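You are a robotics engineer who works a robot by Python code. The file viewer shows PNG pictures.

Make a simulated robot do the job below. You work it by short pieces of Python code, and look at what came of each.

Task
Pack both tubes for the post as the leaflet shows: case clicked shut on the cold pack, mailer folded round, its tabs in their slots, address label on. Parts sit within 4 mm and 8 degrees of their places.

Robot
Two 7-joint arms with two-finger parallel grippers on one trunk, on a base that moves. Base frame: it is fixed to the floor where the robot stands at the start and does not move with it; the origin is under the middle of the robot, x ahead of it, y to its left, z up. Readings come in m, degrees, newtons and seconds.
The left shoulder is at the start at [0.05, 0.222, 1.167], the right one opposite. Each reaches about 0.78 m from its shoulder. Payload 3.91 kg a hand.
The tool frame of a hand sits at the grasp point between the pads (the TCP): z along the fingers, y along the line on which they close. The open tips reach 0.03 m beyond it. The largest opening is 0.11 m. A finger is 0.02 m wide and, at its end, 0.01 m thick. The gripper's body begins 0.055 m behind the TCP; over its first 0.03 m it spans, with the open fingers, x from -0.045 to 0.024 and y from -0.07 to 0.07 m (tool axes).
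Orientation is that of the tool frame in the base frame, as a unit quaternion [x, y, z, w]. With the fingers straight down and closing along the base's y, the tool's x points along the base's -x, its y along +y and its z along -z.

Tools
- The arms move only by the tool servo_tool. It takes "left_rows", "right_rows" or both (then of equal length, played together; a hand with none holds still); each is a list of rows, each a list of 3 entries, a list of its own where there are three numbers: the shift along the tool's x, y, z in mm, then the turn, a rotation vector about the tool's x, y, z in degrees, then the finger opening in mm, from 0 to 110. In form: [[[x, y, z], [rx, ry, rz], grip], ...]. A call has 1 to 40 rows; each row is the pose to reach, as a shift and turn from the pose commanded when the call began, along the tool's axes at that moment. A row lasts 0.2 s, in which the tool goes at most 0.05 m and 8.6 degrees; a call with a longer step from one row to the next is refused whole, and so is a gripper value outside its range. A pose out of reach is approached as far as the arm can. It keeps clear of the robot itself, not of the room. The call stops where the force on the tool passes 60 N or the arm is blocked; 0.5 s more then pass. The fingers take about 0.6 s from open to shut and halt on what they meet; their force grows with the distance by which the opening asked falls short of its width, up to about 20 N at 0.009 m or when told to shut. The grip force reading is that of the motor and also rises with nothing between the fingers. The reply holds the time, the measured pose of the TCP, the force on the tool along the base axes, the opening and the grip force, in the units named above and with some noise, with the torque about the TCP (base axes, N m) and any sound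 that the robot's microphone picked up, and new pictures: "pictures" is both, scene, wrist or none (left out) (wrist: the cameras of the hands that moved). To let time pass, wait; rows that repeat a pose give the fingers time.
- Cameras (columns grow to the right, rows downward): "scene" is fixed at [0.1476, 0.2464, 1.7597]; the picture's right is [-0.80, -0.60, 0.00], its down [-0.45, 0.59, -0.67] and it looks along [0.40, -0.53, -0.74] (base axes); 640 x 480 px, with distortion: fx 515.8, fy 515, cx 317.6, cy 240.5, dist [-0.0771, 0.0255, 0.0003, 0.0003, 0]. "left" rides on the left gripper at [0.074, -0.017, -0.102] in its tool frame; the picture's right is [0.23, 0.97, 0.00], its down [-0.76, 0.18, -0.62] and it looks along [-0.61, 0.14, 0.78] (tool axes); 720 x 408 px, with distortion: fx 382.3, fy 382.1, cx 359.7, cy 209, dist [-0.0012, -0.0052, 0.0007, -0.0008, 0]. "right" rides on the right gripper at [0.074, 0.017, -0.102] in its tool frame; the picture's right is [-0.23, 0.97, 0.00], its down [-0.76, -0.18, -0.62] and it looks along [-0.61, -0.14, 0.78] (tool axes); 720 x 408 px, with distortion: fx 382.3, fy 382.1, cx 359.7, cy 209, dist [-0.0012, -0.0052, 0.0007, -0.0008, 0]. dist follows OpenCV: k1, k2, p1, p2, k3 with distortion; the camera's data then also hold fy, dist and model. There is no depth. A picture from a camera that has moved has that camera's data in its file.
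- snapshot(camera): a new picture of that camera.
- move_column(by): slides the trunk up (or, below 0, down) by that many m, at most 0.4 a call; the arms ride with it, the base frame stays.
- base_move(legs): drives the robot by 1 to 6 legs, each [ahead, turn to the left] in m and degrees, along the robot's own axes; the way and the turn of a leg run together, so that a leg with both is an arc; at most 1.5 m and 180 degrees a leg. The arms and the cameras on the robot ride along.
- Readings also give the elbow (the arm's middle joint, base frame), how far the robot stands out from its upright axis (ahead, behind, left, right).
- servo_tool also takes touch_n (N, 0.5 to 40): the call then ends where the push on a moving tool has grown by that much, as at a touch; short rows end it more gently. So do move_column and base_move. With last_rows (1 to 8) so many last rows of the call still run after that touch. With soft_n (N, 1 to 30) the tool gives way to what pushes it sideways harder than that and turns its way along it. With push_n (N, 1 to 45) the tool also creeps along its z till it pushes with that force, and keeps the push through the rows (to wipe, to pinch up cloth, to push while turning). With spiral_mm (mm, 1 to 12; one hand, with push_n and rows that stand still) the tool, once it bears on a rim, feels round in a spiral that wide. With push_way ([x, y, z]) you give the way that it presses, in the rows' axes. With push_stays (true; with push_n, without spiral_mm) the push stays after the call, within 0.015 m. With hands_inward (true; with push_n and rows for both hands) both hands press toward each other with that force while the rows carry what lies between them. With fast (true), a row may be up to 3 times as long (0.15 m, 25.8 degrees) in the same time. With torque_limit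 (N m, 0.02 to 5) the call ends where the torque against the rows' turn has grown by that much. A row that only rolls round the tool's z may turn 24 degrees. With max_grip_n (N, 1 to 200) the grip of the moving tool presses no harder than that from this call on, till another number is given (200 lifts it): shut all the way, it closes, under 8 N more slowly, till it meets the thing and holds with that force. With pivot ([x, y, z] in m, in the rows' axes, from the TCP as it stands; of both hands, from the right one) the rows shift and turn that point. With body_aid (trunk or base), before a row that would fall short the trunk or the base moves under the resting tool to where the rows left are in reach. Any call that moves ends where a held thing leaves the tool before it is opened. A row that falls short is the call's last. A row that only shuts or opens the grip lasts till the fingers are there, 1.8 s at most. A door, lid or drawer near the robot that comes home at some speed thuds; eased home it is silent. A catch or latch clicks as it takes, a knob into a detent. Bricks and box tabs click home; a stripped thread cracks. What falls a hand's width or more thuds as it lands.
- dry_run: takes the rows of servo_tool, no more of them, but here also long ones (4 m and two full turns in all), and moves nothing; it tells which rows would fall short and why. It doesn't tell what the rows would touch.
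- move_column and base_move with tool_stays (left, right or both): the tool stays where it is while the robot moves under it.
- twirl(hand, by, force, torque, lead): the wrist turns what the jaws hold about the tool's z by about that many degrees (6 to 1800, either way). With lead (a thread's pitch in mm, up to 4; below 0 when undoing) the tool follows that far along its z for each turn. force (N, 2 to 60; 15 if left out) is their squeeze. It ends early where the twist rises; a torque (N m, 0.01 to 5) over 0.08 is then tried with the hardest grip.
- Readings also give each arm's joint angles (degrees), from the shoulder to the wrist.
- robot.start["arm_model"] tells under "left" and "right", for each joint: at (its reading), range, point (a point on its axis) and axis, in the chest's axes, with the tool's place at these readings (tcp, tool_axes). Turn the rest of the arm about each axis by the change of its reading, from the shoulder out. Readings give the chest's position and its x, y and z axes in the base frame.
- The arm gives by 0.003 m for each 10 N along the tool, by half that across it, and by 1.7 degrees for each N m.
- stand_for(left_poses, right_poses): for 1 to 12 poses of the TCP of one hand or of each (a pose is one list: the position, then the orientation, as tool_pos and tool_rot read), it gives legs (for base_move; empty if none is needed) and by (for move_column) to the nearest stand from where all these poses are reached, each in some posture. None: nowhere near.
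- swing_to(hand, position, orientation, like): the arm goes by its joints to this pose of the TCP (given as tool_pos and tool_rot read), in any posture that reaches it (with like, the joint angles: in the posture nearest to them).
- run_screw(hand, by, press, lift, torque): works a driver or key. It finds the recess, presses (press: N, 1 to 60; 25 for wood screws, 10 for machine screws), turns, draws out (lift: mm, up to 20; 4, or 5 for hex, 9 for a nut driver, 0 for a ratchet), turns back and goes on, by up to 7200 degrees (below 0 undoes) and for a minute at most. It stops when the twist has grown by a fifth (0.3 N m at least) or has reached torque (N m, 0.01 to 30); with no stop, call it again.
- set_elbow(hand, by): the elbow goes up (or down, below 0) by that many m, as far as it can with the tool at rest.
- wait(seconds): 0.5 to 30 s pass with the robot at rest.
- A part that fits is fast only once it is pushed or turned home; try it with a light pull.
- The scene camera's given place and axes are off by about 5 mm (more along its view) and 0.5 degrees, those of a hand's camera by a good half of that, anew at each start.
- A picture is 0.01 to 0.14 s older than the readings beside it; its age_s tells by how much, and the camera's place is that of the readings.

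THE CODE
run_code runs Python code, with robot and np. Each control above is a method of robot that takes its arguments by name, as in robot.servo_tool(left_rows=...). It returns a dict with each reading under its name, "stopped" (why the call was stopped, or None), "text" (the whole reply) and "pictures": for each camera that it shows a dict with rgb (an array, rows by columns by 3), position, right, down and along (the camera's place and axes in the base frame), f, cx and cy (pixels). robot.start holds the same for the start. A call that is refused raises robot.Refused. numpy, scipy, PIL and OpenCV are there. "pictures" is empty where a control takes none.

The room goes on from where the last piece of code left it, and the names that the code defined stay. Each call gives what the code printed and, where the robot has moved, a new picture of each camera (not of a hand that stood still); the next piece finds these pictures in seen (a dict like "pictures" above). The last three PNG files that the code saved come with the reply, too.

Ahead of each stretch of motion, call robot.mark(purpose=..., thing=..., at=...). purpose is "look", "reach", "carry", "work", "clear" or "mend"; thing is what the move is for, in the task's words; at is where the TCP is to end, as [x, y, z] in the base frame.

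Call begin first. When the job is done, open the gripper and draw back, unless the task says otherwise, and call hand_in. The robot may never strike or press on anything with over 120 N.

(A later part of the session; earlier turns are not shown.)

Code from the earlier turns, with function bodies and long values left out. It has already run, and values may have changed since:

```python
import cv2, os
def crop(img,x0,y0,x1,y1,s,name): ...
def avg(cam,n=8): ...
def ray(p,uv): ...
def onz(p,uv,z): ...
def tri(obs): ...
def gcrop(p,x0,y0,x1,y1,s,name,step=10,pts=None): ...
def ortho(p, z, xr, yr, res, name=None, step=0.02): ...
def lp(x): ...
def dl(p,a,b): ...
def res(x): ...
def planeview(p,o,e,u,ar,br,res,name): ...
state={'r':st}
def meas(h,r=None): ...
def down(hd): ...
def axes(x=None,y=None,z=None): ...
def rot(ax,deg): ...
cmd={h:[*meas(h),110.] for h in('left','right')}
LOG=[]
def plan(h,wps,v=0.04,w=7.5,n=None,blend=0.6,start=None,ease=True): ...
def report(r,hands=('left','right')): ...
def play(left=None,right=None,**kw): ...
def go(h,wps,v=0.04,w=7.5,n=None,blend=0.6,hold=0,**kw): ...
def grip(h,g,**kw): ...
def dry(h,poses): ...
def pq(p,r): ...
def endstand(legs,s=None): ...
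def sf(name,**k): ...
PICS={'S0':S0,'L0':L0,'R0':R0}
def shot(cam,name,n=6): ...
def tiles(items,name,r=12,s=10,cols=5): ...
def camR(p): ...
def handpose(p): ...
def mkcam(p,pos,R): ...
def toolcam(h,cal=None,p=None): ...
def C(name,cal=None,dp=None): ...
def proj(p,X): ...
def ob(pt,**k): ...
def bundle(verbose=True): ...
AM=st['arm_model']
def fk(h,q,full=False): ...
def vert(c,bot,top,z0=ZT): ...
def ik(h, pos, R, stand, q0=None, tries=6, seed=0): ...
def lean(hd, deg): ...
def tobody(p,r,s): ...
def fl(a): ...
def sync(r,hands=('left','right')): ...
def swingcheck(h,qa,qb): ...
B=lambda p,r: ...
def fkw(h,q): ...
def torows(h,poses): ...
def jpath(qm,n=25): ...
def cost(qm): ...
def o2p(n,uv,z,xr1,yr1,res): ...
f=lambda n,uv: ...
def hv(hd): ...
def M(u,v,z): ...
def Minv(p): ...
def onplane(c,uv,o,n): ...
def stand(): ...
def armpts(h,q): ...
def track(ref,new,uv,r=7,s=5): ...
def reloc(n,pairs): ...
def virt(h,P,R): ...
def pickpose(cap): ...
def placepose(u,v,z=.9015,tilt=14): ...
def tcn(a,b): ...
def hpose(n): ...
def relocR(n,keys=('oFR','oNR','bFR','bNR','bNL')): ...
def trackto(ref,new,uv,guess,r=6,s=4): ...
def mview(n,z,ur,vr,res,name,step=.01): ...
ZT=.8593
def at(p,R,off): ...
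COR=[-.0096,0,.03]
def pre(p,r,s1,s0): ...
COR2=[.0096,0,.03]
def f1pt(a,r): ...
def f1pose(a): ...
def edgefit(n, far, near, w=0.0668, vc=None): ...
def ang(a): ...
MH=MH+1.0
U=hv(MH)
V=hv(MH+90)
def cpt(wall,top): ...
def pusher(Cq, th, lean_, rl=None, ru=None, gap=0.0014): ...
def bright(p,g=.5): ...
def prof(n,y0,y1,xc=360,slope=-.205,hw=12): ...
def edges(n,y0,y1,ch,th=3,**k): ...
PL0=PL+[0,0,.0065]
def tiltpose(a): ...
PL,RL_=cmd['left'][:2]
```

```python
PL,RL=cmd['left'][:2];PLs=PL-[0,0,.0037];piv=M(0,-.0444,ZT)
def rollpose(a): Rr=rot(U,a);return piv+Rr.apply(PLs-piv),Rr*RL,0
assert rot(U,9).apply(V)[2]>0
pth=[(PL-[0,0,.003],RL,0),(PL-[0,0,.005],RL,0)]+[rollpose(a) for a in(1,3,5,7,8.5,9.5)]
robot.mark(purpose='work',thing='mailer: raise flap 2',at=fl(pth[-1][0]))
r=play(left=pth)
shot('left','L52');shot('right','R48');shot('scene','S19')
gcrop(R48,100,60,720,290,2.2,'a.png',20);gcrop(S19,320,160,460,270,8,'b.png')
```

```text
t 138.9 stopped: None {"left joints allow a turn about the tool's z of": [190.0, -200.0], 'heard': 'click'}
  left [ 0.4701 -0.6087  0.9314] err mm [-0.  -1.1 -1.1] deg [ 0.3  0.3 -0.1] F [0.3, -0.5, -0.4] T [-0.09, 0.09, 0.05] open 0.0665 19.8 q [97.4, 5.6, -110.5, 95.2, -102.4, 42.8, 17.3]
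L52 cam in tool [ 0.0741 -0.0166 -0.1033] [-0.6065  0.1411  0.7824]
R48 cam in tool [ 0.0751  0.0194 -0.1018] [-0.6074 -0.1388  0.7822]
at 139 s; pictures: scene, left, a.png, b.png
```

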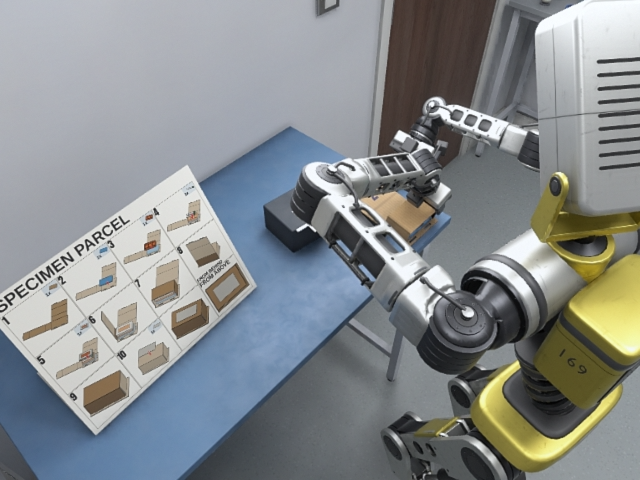

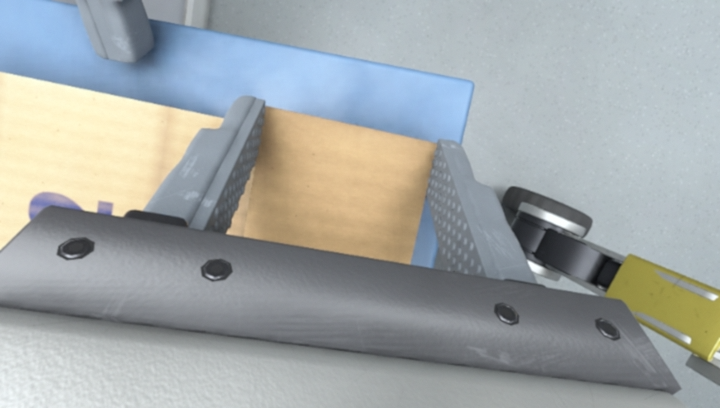

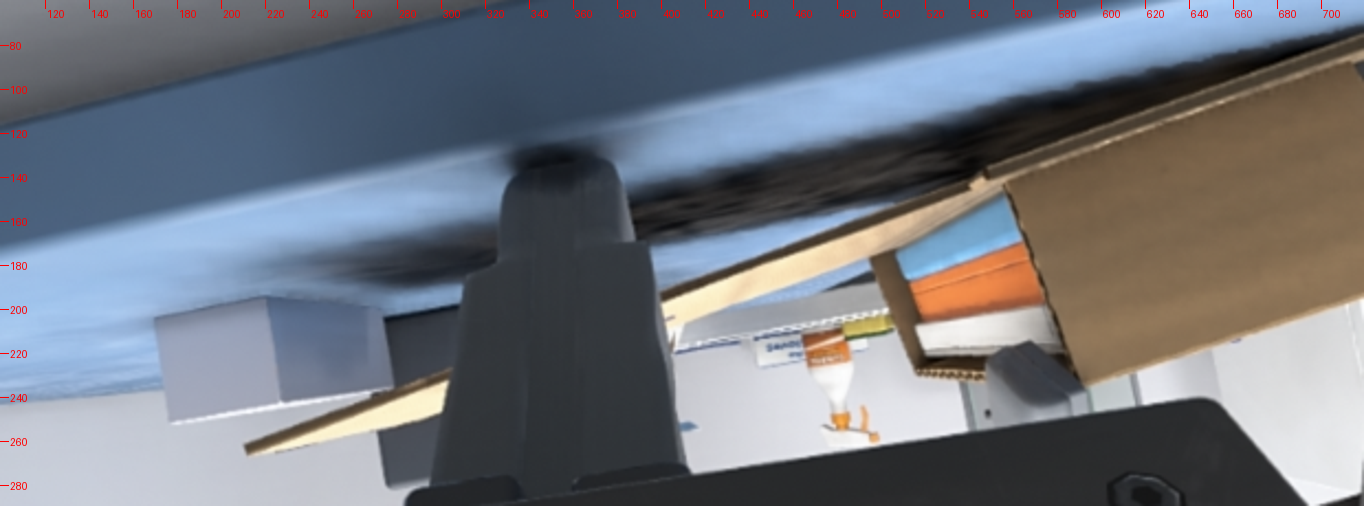

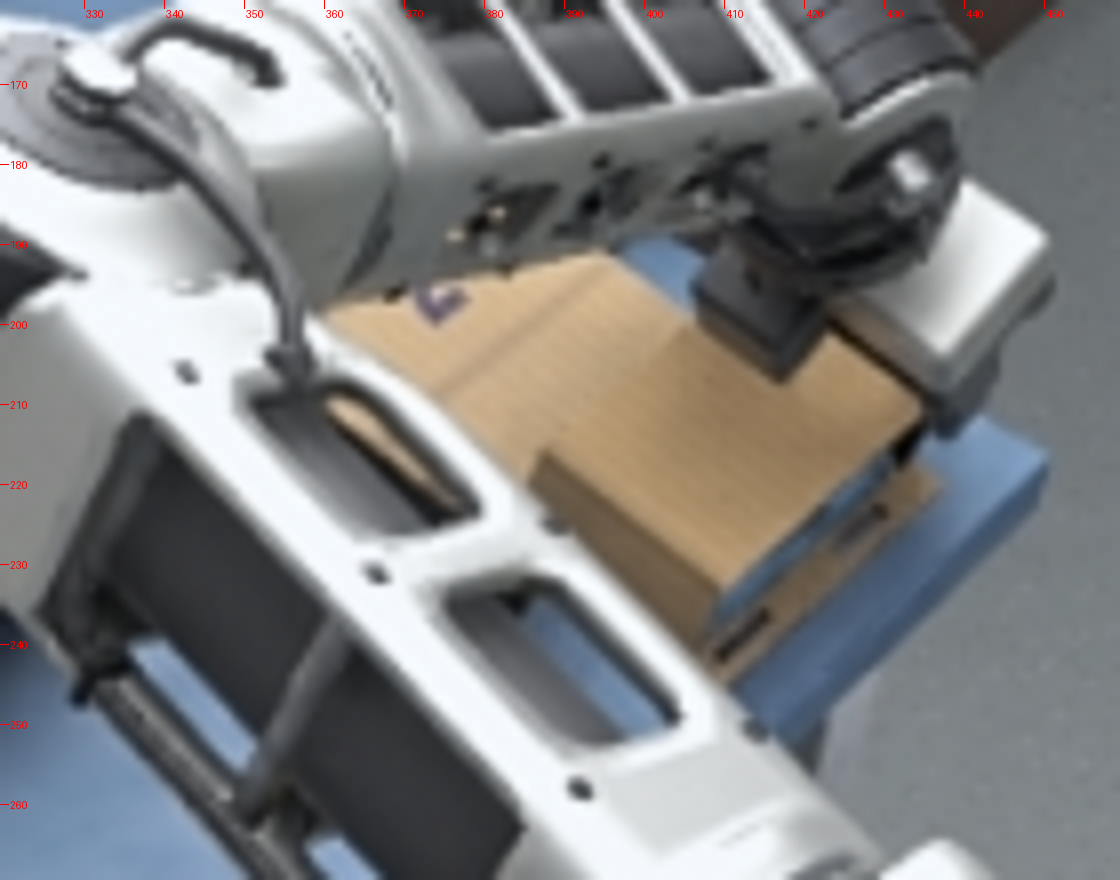

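```python
shot('scene','S20'); shot('left','L53'); shot('right','R49')
from PIL import Image
for n in ['S20','L53','R49']:
    Image.fromarray(PICS[n]['rgb']).save(n+'.png')
print(cmd)
```

```text
L53 cam in tool [ 0.0741 -0.0166 -0.1033] [-0.6065  0.1411  0.7824]
R49 cam in tool [ 0.0751  0.0194 -0.1018] [-0.6074 -0.1388  0.7822]
{'left': [array([ 0.4701, -0.6076,  0.9325]), Rotation.from_matrix(array([[-0.1733, -0.9808,  0.0899],
                            [-0.8542,  0.1043, -0.5093],
                            [ 0.4902, -0.165 , -0.8559]])), 0], 'right': [array([ 0.5842, -0.6803,  0.8887]), Rotation.from_matrix(array([[-0.068 , -0.9944,  0.081 ],
                            [-0.6392,  0.1057,  0.7618],
                            [-0.766 ,  0.    , -0.6428]])), 0.0]}
at 139 s; pictures: S20.png, L53.png, R49.png
```

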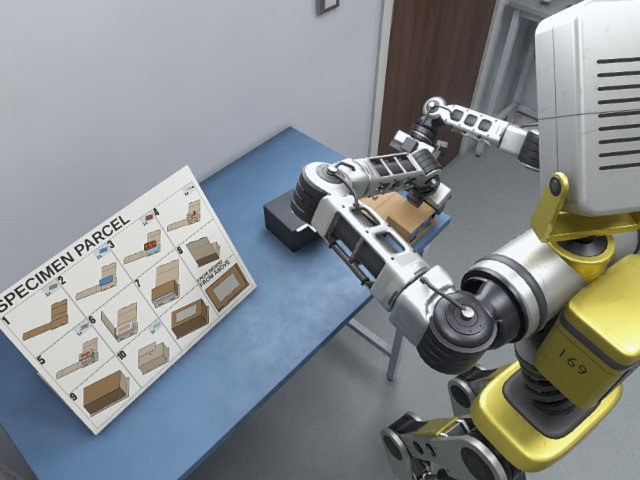

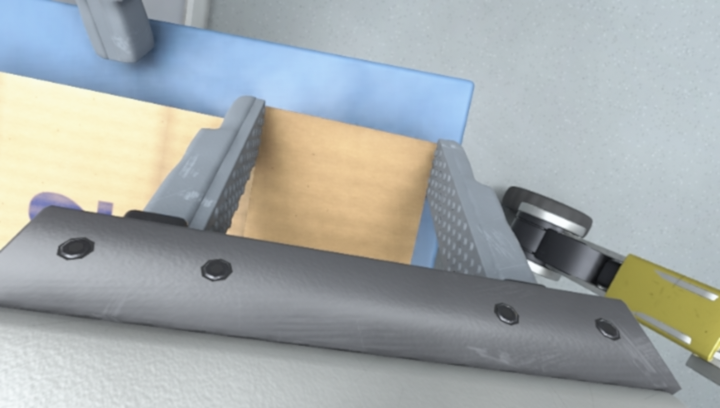

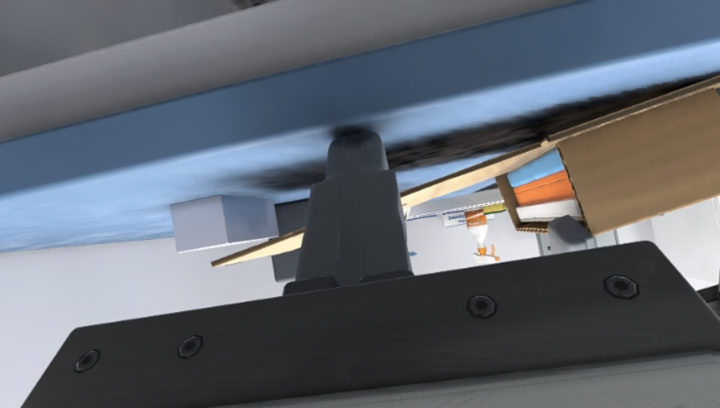

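```python
print(list(PICS.keys()))
p=shot('scene','S20',n=20)
# rectify leaflet
src=np.float32([[188,166],[257,288],[97,434],[-30,310]])
dst=np.float32([[1200,0],[1200,850],[0,850],[0,0]])
H=cv2.getPerspectiveTransform(src,dst)
Image.fromarray(cv2.warpPerspective(p['rgb'],H,(1200,850),flags=cv2.INTER_CUBIC)).save('leaf.png')
print(state['r']['text'])
```

```text
['S0', 'L0', 'R0', 'L1', 'S1', 'L2', 'S2', 'L3', 'S3', 'R1', 'L4', 'R2', 'S4', 'R3', 'L5', 'R4', 'L6', 'L7', 'R5', 'S5', 'L8', 'L9', 'L10', 'R6', 'L11', 'R7', 'L12', 'R8', 'S6', 'R9', 'L13', 'R10', 'L14', 'R11', 'L15', 'R12', 'R13', 'L16', 'L17', 'R14', 'L18', 'R15', 'L19', 'R16', 'L20', 'L21', 'R17', 'R18', 'L22', 'R19', 'L23', 'R20', 'L24', 'R21', 'L25', 'R22', 'L26', 'R23', 'R24', 'L27', 'L28', 'R25', 'S7', 'L29', 'R26', 'L30', 'L31', 'R27', 'S8', 'L32', 'R28', 'S9', 'R29', 'S10', 'L33', 'R30', 'S11', 'L34', 'R31', 'S12', 'L35', 'S13', 'L36', 'R32', 'S14', 'L37', 'R33', 'S15', 'L38', 'R34', 'S16', 'L39', 'R35', 'S17', 'L40', 'R36', 'L41', 'R37', 'L42', 'R38', 'L43', 'R39', 'L44', 'R40', 'L45', 'R41', 'L46', 'R42', 'L47', 'R43', 'L48', 'R44', 'S18', 'L49', 'R45', 'L50', 'R46', 'L51', 'R47', 'L52', 'R48', 'S19', 'S20', 'L53', 'R49']
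t: 138.9
left_tool_pos: [0.4701, -0.6087, 0.9314]
left_tool_rot: [-0.628, 0.731, -0.227, -0.138]
left_wrist_force: [0.3, -0.5, -0.4]
left_wrist_torque: [-0.09, 0.09, 0.05]
left_opening: 0.0665
left_finger_force: 19.8
left_joint angles: [97.4, 5.6, -110.5, 95.2, -102.4, 42.8, 17.3]
left_elbow: [0.5056, -0.245, 1.1947]
right_tool_pos: [0.5857, -0.6806, 0.8878]
right_tool_rot: [-0.606, 0.675, 0.283, 0.312]
right_wrist_force: [-0.2, 0.2, -0.7]
right_wrist_torque: [0.0, -0.01, 0.01]
right_opening: 0.0002
right_finger_force: 15.9
right_joint angles: [65.3, 25.4, -62.6, 40.1, -66.5, 86.6, 83.9]
right_elbow: [0.289, -0.7703, 1.0521]
left joints allow a turn about the tool's z of: [190.0, -200.0]
trunk travel left (down, up): [-0.402, 0.08]
robot x, y, heading: [0.1063, -0.3543, -18.3]
stands out: [0.632, 0.293, 0.293, 0.4]
chest position: [0.1036, -0.3578, 1.1605]
chest axes: [[0.9495, -0.3137, 0.0], [0.3137, 0.9495, 0.0], [0.0, 0.0, 1.0]]
heard: click
at 139 s; pictures: leaf.png
```

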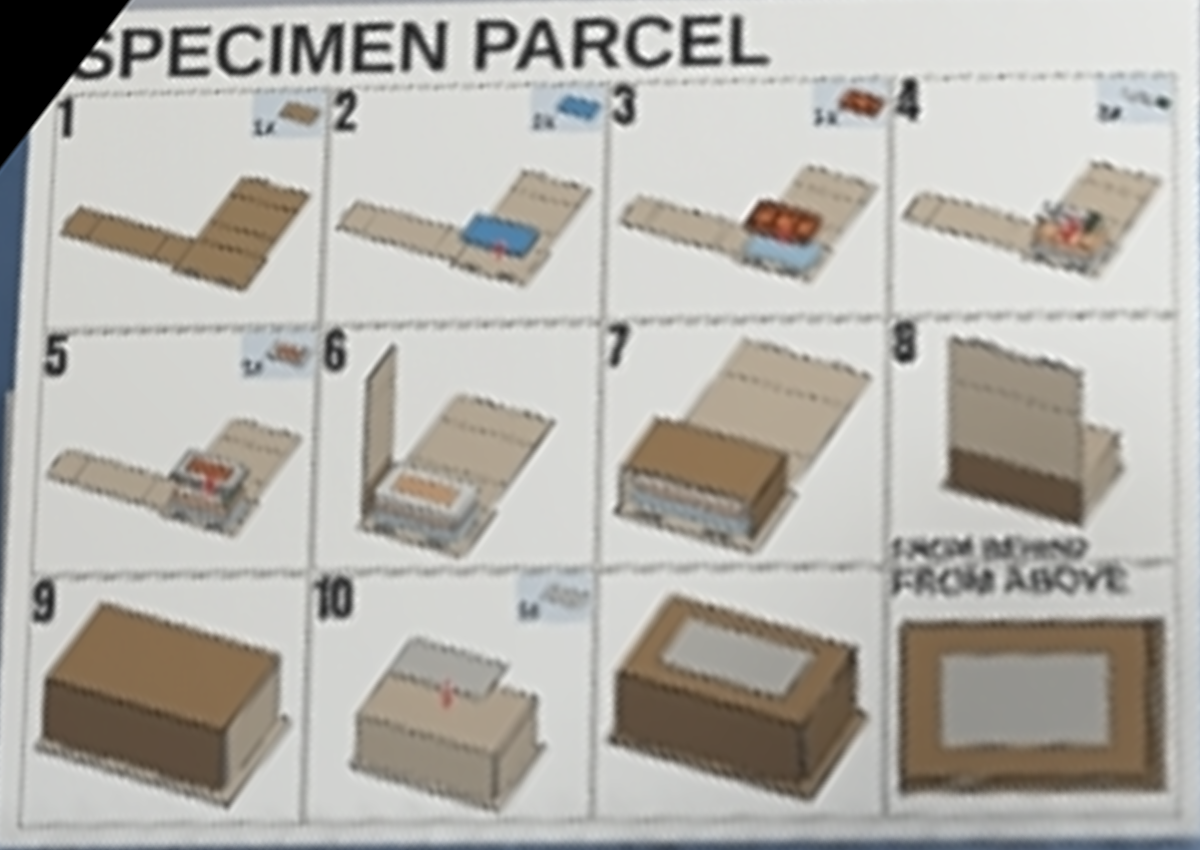

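```python
for l in LOG[-8:]:
    print(l['t'],l.get('heard'),l['stopped'],l['left_tool_pos'],l['left_wrist_force'],l['right_tool_pos'],l['right_wrist_force'])
print('piv',Minv(piv),'PLs',Minv(PLs),RL.as_matrix().T@np.stack([U,V,[0,0,1]],1))
print('right',Minv(cmd['right'][0]),Minv(meas('right')[0]))
gcrop(R49,400,60,720,300,4,'a.png',20)
gcrop(R49,150,100,450,320,4,'b.png',20)
c=C('R49')
for uv in [(213,263),(300,232),(403,200),(545,142)]:
    print(uv,Minv(onplane(c,uv,M(.057,0,0),U)))
print(AM['right']['range'],AM['left']['range'])
```

```text
127.9 None None [0.4785, -0.616, 0.9273] [-2.5, -0.4, 16.9] [0.4742, -0.6596, 0.8975] [0.2, -3.2, -0.1]
129.0 None None [0.4789, -0.6129, 0.9299] [-0.1, 1.0, 0.6] [0.4757, -0.6578, 0.8973] [-0.4, 0.5, 0.6]
130.5 click None [0.4778, -0.6126, 0.9249] [-0.5, 3.2, 13.8] [0.4746, -0.6601, 0.8987] [-0.2, -0.7, 0.0]
132.6 None None [0.4804, -0.5997, 0.9424] [-0.1, 0.0, -1.6] [0.5835, -0.6805, 0.8858] [-0.1, -1.0, 0.5]
133.6 None None [0.4802, -0.6113, 0.929] [-0.9, -0.5, -0.7] [0.5833, -0.6806, 0.8856] [0.2, -0.8, 0.7]
135.1 click None [0.4796, -0.6097, 0.9239] [-0.1, -0.2, 18.4] [0.5823, -0.6795, 0.8885] [0.6, -0.5, -0.3]
136.8 None None [0.4802, -0.6084, 0.9275] [0.6, 0.0, -0.2] [0.5857, -0.6808, 0.8879] [1.3, -0.5, -0.6]
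138.9 click None [0.4701, -0.6087, 0.9314] [0.3, -0.5, -0.4] [0.5857, -0.6806, 0.8878] [-0.2, 0.2, -0.7]
piv [-0.     -0.0444  0.8593] PLs [0.0386 0.0025 0.9256] [[ 0.8678 -0.      0.497 ]
 [-0.     -1.      0.    ]
 [ 0.497  -0.     -0.8678]]
right [0.0988 0.112  0.8887] [0.0989 0.1136 0.8878]
(213, 263) [[0.057  0.1908 0.9003]]
(300, 232) [[0.057  0.1468 0.8932]]
(403, 200) [[0.057  0.0984 0.8874]]
(545, 142) [[0.057  0.0359 0.8742]]
[[-66.0, 170.0], [-23.0, 147.0], [-147.0, 147.0], [2.0, 144.0], [-164.0, 164.0], [-115.0, 115.0], [-172.0, 172.0]] [[-66.0, 170.0], [-23.0, 147.0], [-147.0, 147.0], [2.0, 144.0], [-164.0, 164.0], [-115.0, 115.0], [-172.0, 172.0]]
at 139 s; pictures: a.png, b.png
```

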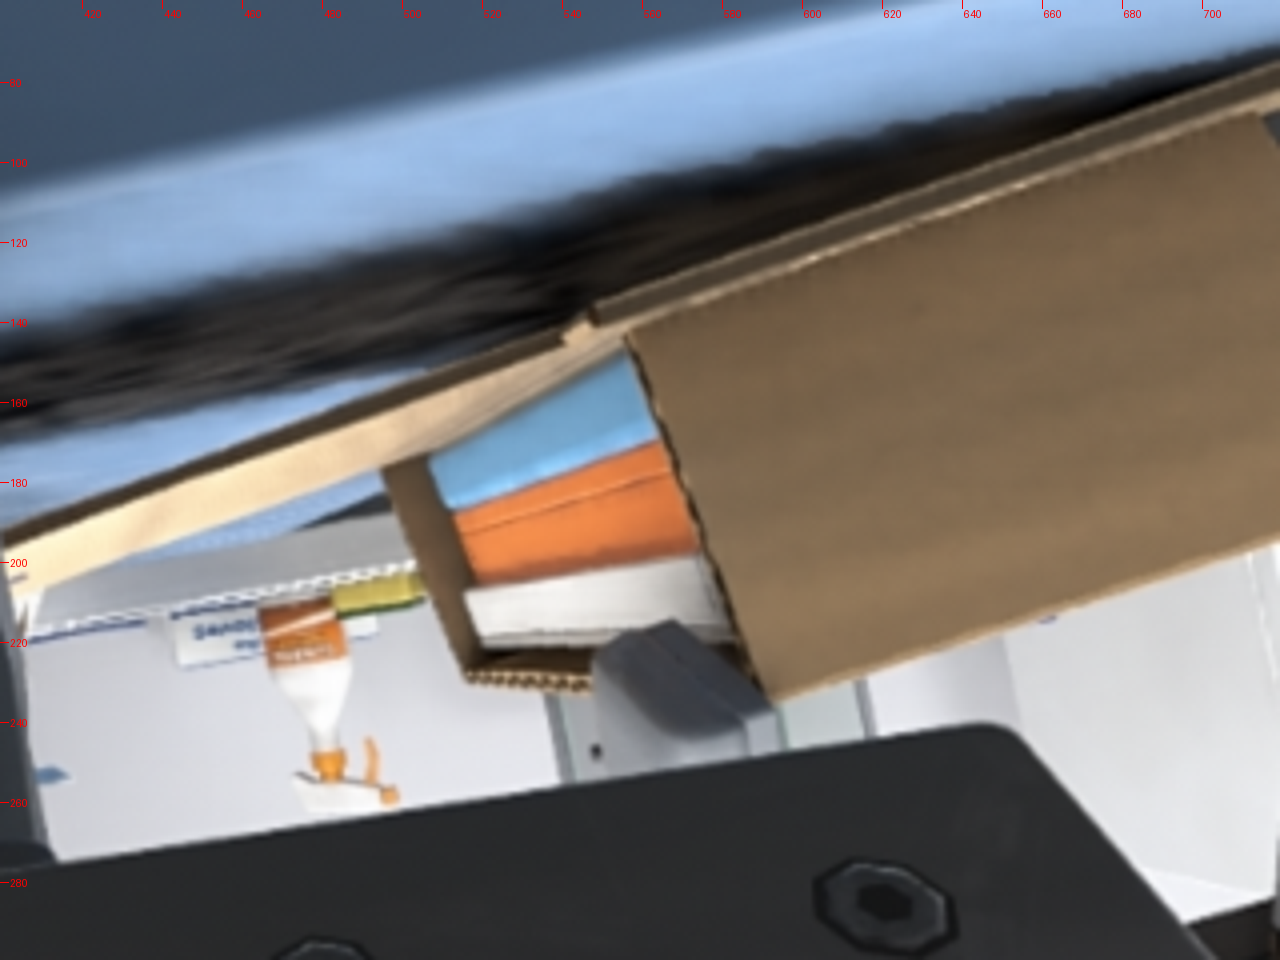

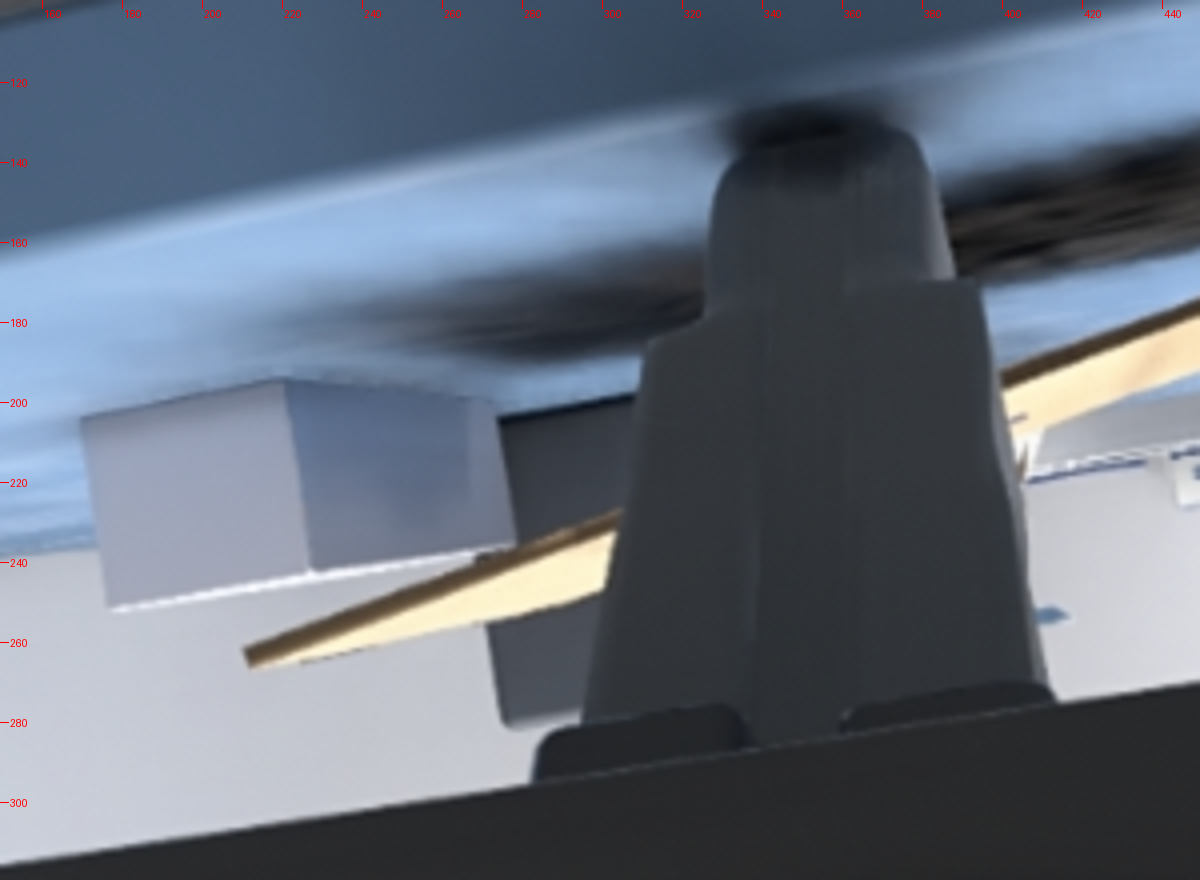

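```python
ql=state['r']['left_joint angles'];qr=state['r']['right_joint angles']
for L in(-50,-55,-60,-65,-70):
    P,R=at(M(-.045,-.018,.9035),lean(MH,L),COR)
    e,q=ik('left',P,R,stand(),q0=ql);print(L,e,q,Minv(armpts('left',q)).round(3).tolist())
A2=np.array([.0363,ZT+.00125]);LW,LT,LE=.0444,.0723,.0435
def d2(a): a=np.radians(a);return np.array([np.cos(a),np.sin(a)])
rodpts=np.array([[x,y*(.0105 if z>.0105 else .0145),z] for x in np.linspace(-.0096,.0096,5) for y in(-1,1) for z in np.linspace(-.02,.03,101)])
def rod(tA,tT,s,L,u0=.052,push=0):
    R=lean(MH,L);w=R.apply(rodpts-[0,0,.018]);w=np.stack([w@U+u0,w@V,w[:,2]],1);w=w[w[:,0]<.057][:,1:]
    n=d2(tT-90);c=A2+LW*d2(tA)+s*d2(tT)+(.00125-push)*n
    k=w@n;wt=np.exp(-(k-k.min())/.002);t=(w@d2(tT))@wt/wt.sum()
    p=c-k.min()*n-t*d2(tT)
    return at(M(u0,*p),R,[0,0,.018])
q=qr
for a in [(20,28,.024,55),(30,42,.03,60),(45,63,.04,60),(60,84,.048,60),(75,105,.054,60),(90,126,.058,60),(90,145,.058,60),(90,160,.058,60),(90,174,.058,60),(90,180,.058,60),(90,174,.058,70),(90,174,.058,50)]:
    P,R=rod(*a);e,q=ik('right',P,R,stand(),q0=q);print(a,Minv(P+R.apply([0,0,.018])),Minv(P+R.apply(COR2)),e,q)
```

```text
-50 0.0 [  90.   35. -112.  115. -106.   20.    8.] [[-0.315, -0.318, 1.16], [-0.378, -0.304, 1.16], [-0.412, -0.222, 1.16], [-0.476, -0.022, 1.153], [-0.389, -0.009, 1.119], [-0.205, -0.021, 1.052], [-0.163, -0.022, 1.017]]
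-55 0.0 [  87.   38. -112.  115. -109.   15.    7.] [[-0.315, -0.318, 1.16], [-0.378, -0.304, 1.16], [-0.417, -0.224, 1.157], [-0.491, -0.029, 1.14], [-0.405, -0.012, 1.104], [-0.222, -0.019, 1.036], [-0.177, -0.019, 1.004]]
-60 0.0 [  82.   40. -109.  115. -108.   11.    2.] [[-0.315, -0.318, 1.16], [-0.378, -0.304, 1.16], [-0.419, -0.226, 1.151], [-0.5, -0.035, 1.121], [-0.415, -0.017, 1.085], [-0.229, -0.021, 1.022], [-0.182, -0.021, 0.995]]
-65 0.0 [  80.   41. -110.  114. -102.    4.   -7.] [[-0.315, -0.318, 1.16], [-0.378, -0.304, 1.16], [-0.421, -0.227, 1.149], [-0.506, -0.039, 1.113], [-0.422, -0.02, 1.074], [-0.238, -0.02, 1.005], [-0.188, -0.02, 0.982]]
-70 0.0 [  82.   41. -116.  113. -109.   -6.    0.] [[-0.315, -0.318, 1.16], [-0.378, -0.304, 1.16], [-0.421, -0.226, 1.151], [-0.506, -0.038, 1.119], [-0.426, -0.019, 1.073], [-0.249, -0.019, 0.988], [-0.198, -0.02, 0.969]]
(20, 28, 0.024, 55) [0.052  0.1146 0.871 ] [0.0477 0.1146 0.8563] 0.0 [ 63.  22. -61.  39. -64.  85.  83.]
(30, 42, 0.03, 60) [0.052  0.1129 0.8885] [0.0464 0.1129 0.8742] 0.0 [ 63.  23. -59.  39. -60.  87.  83.]
(45, 63, 0.04, 60) [0.052  0.1024 0.9151] [0.0464 0.1024 0.9008] 0.0 [ 63.  28. -59.  49. -59.  86.  89.]
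(60, 84, 0.048, 60) [0.052 0.08  0.94 ] [0.0464 0.08   0.9257] 0.0 [ 61.  35. -58.  62. -58.  83.  95.]
(75, 105, 0.054, 60) [0.052  0.0478 0.9619] [0.0464 0.0478 0.9475] 0.0 [ 59.  42. -57.  75. -56.  81. 101.]
(90, 126, 0.058, 60) [0.052  0.0156 0.9643] [0.0464 0.0156 0.95  ] 0.0 [ 55.  47. -55.  85. -56.  78. 104.]
(90, 145, 0.058, 60) [0.052  0.0013 0.9527] [0.0464 0.0013 0.9383] 0.0 [ 53.  50. -55.  88. -56.  76. 103.]
(90, 160, 0.058, 60) [ 0.052  -0.007   0.9402] [ 0.0464 -0.007   0.9259] 0.0 [ 51.  51. -55.  89. -55.  75. 101.]
(90, 174, 0.058, 60) [ 0.052  -0.0157  0.9271] [ 0.0464 -0.0157  0.9128] 0.0 [ 49.  52. -56.  91. -55.  74. 100.]
(90, 180, 0.058, 60) [ 0.052  -0.0217  0.9205] [ 0.0464 -0.0217  0.9062] 0.0 [ 48.  53. -56.  92. -55.  73.  99.]
(90, 174, 0.058, 70) [ 0.052  -0.0157  0.9259] [ 0.044  -0.0157  0.9128] 0.0 [ 44.  50. -53.  85. -47.  75.  92.]
(90, 174, 0.058, 50) [ 0.052  -0.0157  0.9278] [ 0.049  -0.0157  0.9128] 0.0 [ 54.  53. -59.  95. -64.  74. 108.]
at 139 s; pictures: none, as the robot has not moved
```

```python
P1,R1_=at(M(.0555,.113,ZT+.0048),lean(MH,56),COR2)
robot.mark(purpose='work',thing='mailer, long flap',at=fl(P1))
pr=plan('right',[(P1,R1_,0)],n=5)
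pl=[tuple(cmd['left'])]*4+[rollpose(a) for a in(8.7,7,5,3,1.3,.3,0)]
r=play(left=pl,right=pr)
shot('right','R50');shot('left','L54');shot('scene','S21')
gcrop(R50,400,60,720,300,4,'a.png',20)
```

```text
t 141.3 stopped: None {"left joints allow a turn about the tool's z of": [170.0, -170.0], "right joints allow a turn about the tool's z of": [90.0, -250.0]}
  left [ 0.4792 -0.6087  0.9252] err mm [-2.4  0.2 -0.4] deg [-0.1 -0.6  0.1] F [-1.0, 1.8, 3.1] T [-0.1, -0.23, 0.03] open 0.0665 19.8 q [93.1, 7.2, -107.5, 88.5, -88.8, 43.3, 3.7]
  right [ 0.5882 -0.6584  0.886 ] err mm [ 0.5 -1.6 -2.8] deg [-0.2  0.   0. ] F [0.9, 0.2, -2.3] T [-0.08, -0.01, -0.01] open 0.0002 16.2 q [63.2, 23.2, -60.4, 38.7, -63.1, 86.3, 82.6]
R50 cam in tool [ 0.0734  0.02   -0.1006] [-0.6071 -0.1418  0.7819]
L54 cam in tool [ 0.0739 -0.0176 -0.1018] [-0.6085  0.1429  0.7805]
at 141 s; pictures: scene, right, left, a.png
```

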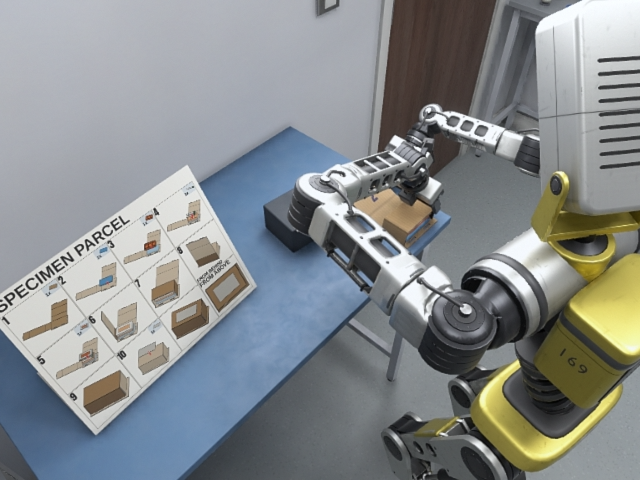

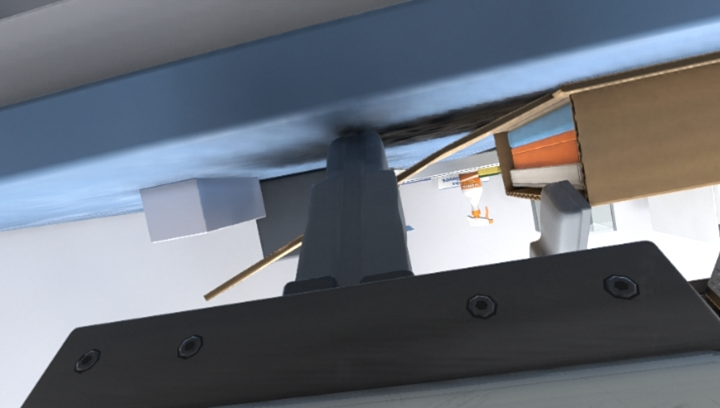

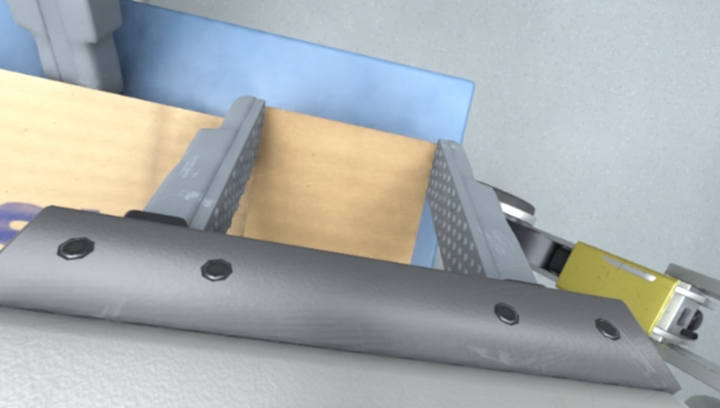

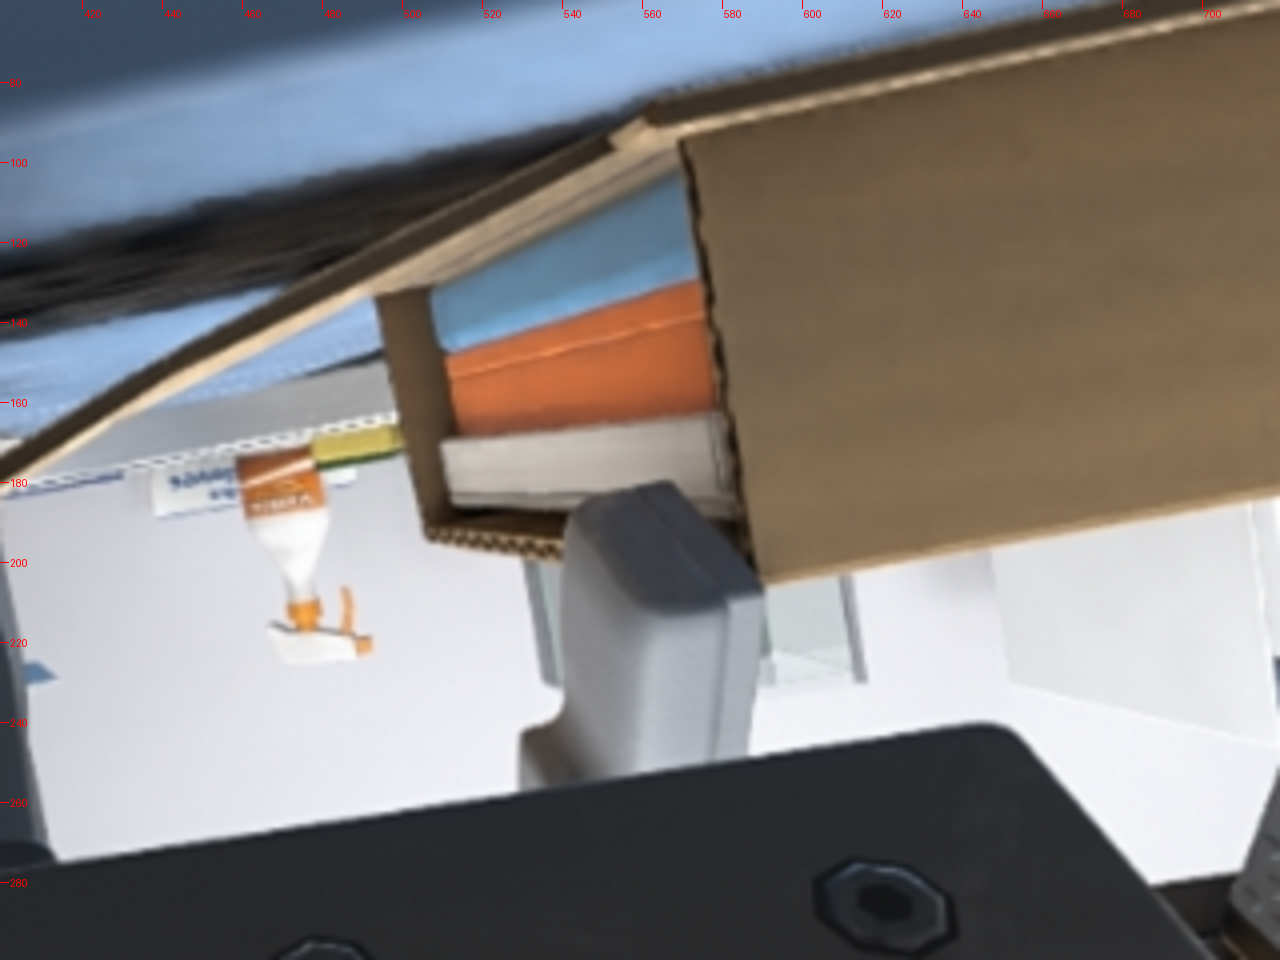

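```python
for i in range(2):
    r=robot.wait(seconds=1.0);report(r)
c=C('R50')
for uv in [(207,297),(270,259),(302,240),(400,178),(450,147),(500,120),(553,94)]:
    print(uv,Minv(onplane(c,uv,M(.057,0,0),U)))
```

```text
t 142.3 stopped: None {'left_mean force': [-0.41, 0.74, 2.63], 'right_mean force': [0.07, -0.18, -3.39]}
  left [ 0.4795 -0.6088  0.9252] err mm [-2.1  0.1 -0.4] deg [-0.1 -0.6  0.1] F [0.0, -0.6, 3.1] T [-0.12, -0.21, 0.04] open 0.0665 20.0 q [93.1, 7.2, -107.4, 88.4, -88.7, 43.3, 3.6]
  right [ 0.5883 -0.6586  0.8862] err mm [ 0.6 -1.8 -2.6] deg [-0.2  0.   0. ] F [-0.1, -0.9, -2.8] T [-0.09, 0.0, 0.0] open 0.0002 15.9 q [63.3, 23.2, -60.4, 38.7, -63.1, 86.3, 82.6]
t 143.3 stopped: None {'left_mean force': [-0.66, 0.51, 2.7], 'right_mean force': [-0.31, -0.5, -3.03]}
  left [ 0.4795 -0.6088  0.9252] err mm [-2.1  0.1 -0.4] deg [-0.1 -0.6  0.1] F [-0.5, 0.3, 2.3] T [-0.14, -0.17, 0.07] open 0.0665 19.8 q [93.1, 7.2, -107.4, 88.4, -88.7, 43.3, 3.6]
  right [ 0.5883 -0.6586  0.8862] err mm [ 0.6 -1.8 -2.6] deg [-0.2  0.   0. ] F [-0.2, -0.7, -2.3] T [-0.07, 0.01, 0.02] open 0.0002 15.7 q [63.3, 23.2, -60.4, 38.7, -63.1, 86.3, 82.6]
(207, 297) [[0.057  0.1842 0.914 ]]
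(270, 259) [[0.057  0.1542 0.9027]]
(302, 240) [[0.057  0.1397 0.8974]]
(400, 178) [[0.057  0.0976 0.8805]]
(450, 147) [[0.057  0.0775 0.8727]]
(500, 120) [[0.057  0.0585 0.8666]]
(553, 94) [[0.057  0.0393 0.8614]]
at 143 s; pictures: scene
```

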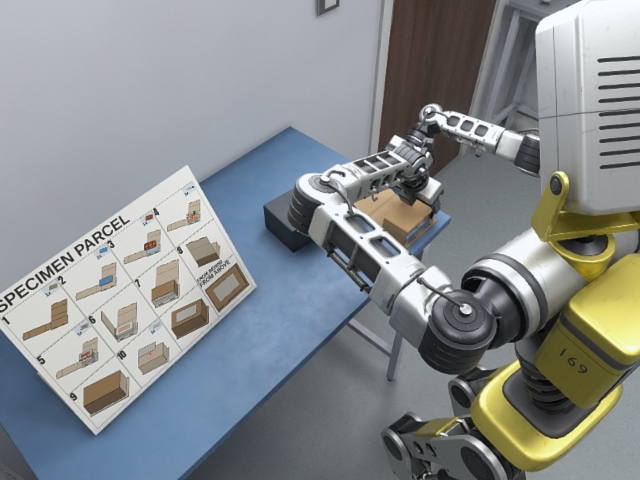

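```python
SAG=np.array([0,0,.0025])
def rodp(*a,**k): P,R=rod(*a,**k);return P+SAG,R,0
wps=[rodp(30,41,.03,59),rodp(40,55,.036,60),rodp(49,67,.042,60)]
robot.mark(purpose='work',thing='mailer, long flap',at=fl(wps[-1][0]))
r=go('right',wps,v=.006,hold=2,touch_n=8)
shot('right','R51');shot('left','L55');shot('scene','S22')
print(Minv(meas('right')[0]+meas('right')[1].apply([0,0,.018])))
```

```text
t 146.1 stopped: None {'left_mean force': [0.18, 1.15, 3.19], 'right_mean force': [0.29, -1.2, -2.58], "right joints allow a turn about the tool's z of": [80.0, -260.0]}
  right [ 0.5741 -0.6483  0.93  ] err mm [ 0.1 -0.4 -2.3] deg [-0.3  0.1  0. ] F [-0.7, -0.6, -2.2] T [-0.07, 0.0, 0.01] open 0.0002 15.7 q [62.2, 29.3, -58.0, 52.1, -59.7, 85.5, 90.4]
R51 cam in tool [ 0.0734  0.0176 -0.1037] [-0.6058 -0.1391  0.7833]
L55 cam in tool [ 0.0745 -0.0164 -0.1031] [-0.6067  0.1413  0.7822]
[0.0525 0.0986 0.9209]
at 146 s; pictures: scene, right
```

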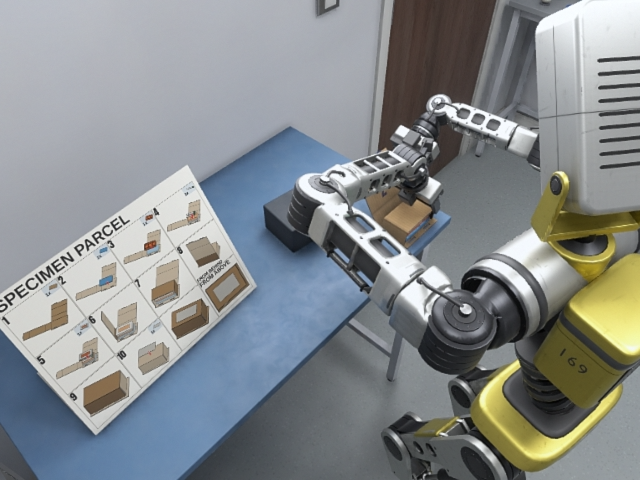

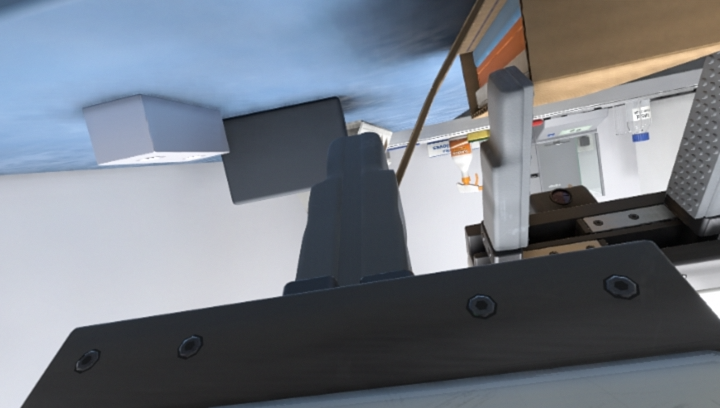

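```python
c=C('R51')
for uv in [(399,176),(408,153),(418,126),(430,97),(441,75),(452,55),(465,30),(480,3)]:
    print(uv,Minv(onplane(c,uv,M(.057,0,0),U)))
for i in range(2):
    r=robot.wait(seconds=1.5);report(r)
gcrop(R51,340,0,660,240,4,'a.png',20)
Image.fromarray(L55['rgb']).save('b.png')
for l in LOG[-45:]:
    print(l['t'],l.get('heard'),l['left_wrist_force'],l.get('left_mean force'),l['right_wrist_force'],l.get('right_mean force'),l['right_wrist_torque'])
```

```text
(399, 176) [[0.057  0.0836 0.9252]]
(408, 153) [[0.057  0.079  0.9178]]
(418, 126) [[0.057  0.074  0.9093]]
(430, 97) [[0.057  0.0683 0.9005]]
(441, 75) [[0.057  0.0635 0.8941]]
(452, 55) [[0.057  0.0589 0.8885]]
(465, 30) [[0.057  0.0534 0.8815]]
(480, 3) [[0.057  0.0474 0.8743]]
t 147.6 stopped: None {'left_mean force': [0.15, 1.24, 2.74], 'right_mean force': [0.23, -1.09, -2.65]}
  left [ 0.48   -0.6086  0.9255] err mm [-1.6  0.3 -0.1] deg [-0.  -0.5  0.2] F [0.2, 1.4, 2.5] T [-0.16, -0.16, 0.08] open 0.0665 19.6 q [93.1, 7.3, -107.4, 88.4, -88.7, 43.3, 3.6]
  right [ 0.5741 -0.6484  0.93  ] err mm [ 0.1 -0.5 -2.3] deg [-0.3  0.1  0. ] F [0.0, -0.7, -2.7] T [-0.03, -0.02, 0.01] open 0.0002 15.8 q [62.2, 29.3, -58.0, 52.1, -59.7, 85.5, 90.4]
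t 149.1 stopped: None {'left_mean force': [0.08, 1.28, 2.52], 'right_mean force': [0.33, -1.33, -2.6]}
  left [ 0.48   -0.6086  0.9254] err mm [-1.6  0.3 -0.2] deg [-0.  -0.5  0.2] F [0.6, 1.2, 2.9] T [-0.18, -0.16, 0.06] open 0.0665 19.4 q [93.1, 7.3, -107.4, 88.4, -88.7, 43.3, 3.6]
  right [ 0.5741 -0.6484  0.93  ] err mm [ 0.1 -0.5 -2.3] deg [-0.3  0.1  0. ] F [-0.1, -0.6, -3.0] T [-0.04, -0.05, 0.0] open 0.0002 15.7 q [62.2, 29.3, -58.0, 52.1, -59.7, 85.5, 90.4]
71.6 None [1.1, 1.3, 2.9] [-0.08, 0.29, 1.51] [-0.2, 0.5, -0.6] [-0.07, 0.0, 0.19] [-0.01, 0.03, 0.02]
75.0 None [0.0, -0.8, -0.7] None [0.3, 0.6, -0.4] None [0.01, -0.01, 0.01]
76.3 None [0.0, 0.2, 0.5] None [-0.9, -0.1, 0.1] None [-0.01, 0.0, 0.03]
78.1 None [1.3, 0.4, 1.4] None [0.4, 0.0, -0.2] None [0.01, -0.01, 0.03]
80.1 None [-0.2, 0.4, 1.7] None [0.0, 0.2, -0.1] None [0.02, 0.0, -0.01]
82.6 None [-0.4, 0.4, 2.6] None [-0.3, -0.1, -0.1] None [-0.03, 0.0, -0.01]
84.0 snap [1.6, 2.4, 26.1] None [0.2, -0.1, -0.2] None [-0.01, 0.01, 0.01]
85.3 None [-0.2, -0.3, -0.9] None [-0.8, 0.2, 0.2] None [-0.02, 0.0, 0.02]
86.0 None [0.0, 0.9, 5.0] None [-0.5, 0.1, -0.4] None [-0.02, 0.01, 0.04]
86.9 None [0.0, 0.0, 0.1] [-0.11, 0.42, 0.18] [-0.4, 0.1, -0.2] [0.23, -0.21, 0.08] [0.03, 0.0, 0.01]
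89.2 None [-0.5, 1.2, 0.2] None [0.3, -1.0, 0.3] None [-0.02, 0.01, 0.01]
90.8 None [0.4, 0.5, 0.0] None [0.2, 0.1, -0.3] None [-0.02, 0.01, 0.0]
92.9 None [-0.4, 0.2, 0.3] None [0.1, 1.0, -0.1] None [0.0, -0.02, 0.0]
94.6 None [0.1, 0.2, -0.4] None [0.2, 0.2, 0.1] None [-0.04, 0.01, 0.0]
95.9 None [-0.2, -0.2, 2.1] [-0.23, 0.11, 2.58] [-0.1, 0.2, 0.1] [-0.24, 0.11, -0.02] [-0.01, -0.02, 0.01]
98.5 None [1.0, -0.3, -0.9] None [0.6, 0.4, 0.3] None [-0.03, -0.02, -0.01]
101.1 None [0.3, -1.4, 0.1] None [-0.4, 0.5, 0.1] None [0.01, -0.01, 0.02]
102.5 None [0.8, 0.0, 0.4] [1.22, -0.21, -0.4] [-0.7, 0.3, 7.6] [-0.01, 0.77, 6.69] [0.07, 0.04, 0.0]
105.2 None [2.1, 0.5, 5.1] None [-0.1, 0.7, 5.9] None [0.06, 0.05, 0.0]
106.1 None [0.8, 0.2, -0.1] [-0.16, -0.31, -0.23] [-0.4, 1.2, 6.4] [0.0, 0.7, 6.77] [0.06, 0.06, -0.03]
109.4 None [-0.2, 0.3, 0.0] None [-0.1, 1.0, 6.7] None [0.09, 0.03, 0.01]
111.1 None [1.1, -0.5, -0.3] [0.49, -0.03, 0.27] [-0.5, 0.8, 6.5] [-0.46, 0.69, 6.71] [0.09, 0.07, 0.05]
114.0 None [2.7, -0.5, 2.7] None [-0.5, 0.6, 6.5] None [0.08, 0.05, 0.01]
116.3 None [4.2, -0.7, 0.4] None [-2.3, -0.9, 6.8] None [0.09, 0.07, 0.01]
118.6 None [0.2, -0.7, 0.4] None [0.5, 0.3, -0.7] None [0.01, 0.01, 0.01]
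121.0 None [1.3, 3.0, -4.0] None [-0.3, -3.6, 3.8] None [0.08, -0.03, -0.04]
122.0 None [0.4, 3.3, 0.7] None [-0.2, -3.6, -0.5] None [-0.06, 0.01, -0.04]
123.5 None [0.1, 2.5, 7.7] None [-1.1, -2.8, 0.0] None [-0.05, 0.01, -0.02]
125.0 None [-0.4, 0.9, 9.7] None [-0.3, -1.2, 0.9] None [-0.04, 0.05, 0.02]
125.7 None [1.3, 0.4, 2.4] None [-0.6, -1.9, -1.0] None [-0.04, 0.04, -0.04]
126.4 None [-0.2, -0.6, -0.5] [0.6, 0.23, 0.59] [0.2, 0.5, -0.2] [0.2, 0.57, 0.01] [-0.03, 0.0, -0.01]
127.9 None [-2.5, -0.4, 16.9] [-1.38, -0.7, 17.3] [0.2, -3.2, -0.1] [-0.14, -2.56, -0.63] [-0.02, 0.01, -0.03]
129.0 None [-0.1, 1.0, 0.6] [0.22, 0.15, -0.64] [-0.4, 0.5, 0.6] [0.02, -0.48, -0.05] [-0.01, 0.0, -0.04]
130.5 click [-0.5, 3.2, 13.8] [-0.57, 2.82, 13.31] [-0.2, -0.7, 0.0] [-0.49, -1.57, -0.19] [0.01, 0.01, 0.01]
132.6 None [-0.1, 0.0, -1.6] None [-0.1, -1.0, 0.5] None [0.01, 0.03, -0.02]
133.6 None [-0.9, -0.5, -0.7] None [0.2, -0.8, 0.7] None [-0.05, 0.02, -0.01]
135.1 click [-0.1, -0.2, 18.4] [0.06, -0.69, 18.44] [0.6, -0.5, -0.3] [0.29, -0.19, -0.34] [0.02, 0.03, 0.01]
136.8 None [0.6, 0.0, -0.2] [0.38, 0.15, -0.36] [1.3, -0.5, -0.6] [0.04, -0.38, 0.68] [0.01, 0.01, -0.02]
138.9 click [0.3, -0.5, -0.4] None [-0.2, 0.2, -0.7] None [0.0, -0.01, 0.01]
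141.3 None [-1.0, 1.8, 3.1] None [0.9, 0.2, -2.3] None [-0.08, -0.01, -0.01]
142.3 None [0.0, -0.6, 3.1] [-0.41, 0.74, 2.63] [-0.1, -0.9, -2.8] [0.07, -0.18, -3.39] [-0.09, 0.0, 0.0]
143.3 None [-0.5, 0.3, 2.3] [-0.66, 0.51, 2.7] [-0.2, -0.7, -2.3] [-0.31, -0.5, -3.03] [-0.07, 0.01, 0.02]
146.1 None [0.3, 1.9, 2.4] [0.18, 1.15, 3.19] [-0.7, -0.6, -2.2] [0.29, -1.2, -2.58] [-0.07, 0.0, 0.01]
147.6 None [0.2, 1.4, 2.5] [0.15, 1.24, 2.74] [0.0, -0.7, -2.7] [0.23, -1.09, -2.65] [-0.03, -0.02, 0.01]
149.1 None [0.6, 1.2, 2.9] [0.08, 1.28, 2.52] [-0.1, -0.6, -3.0] [0.33, -1.33, -2.6] [-0.04, -0.05, 0.0]
at 149 s; pictures: scene, a.png, b.png
```

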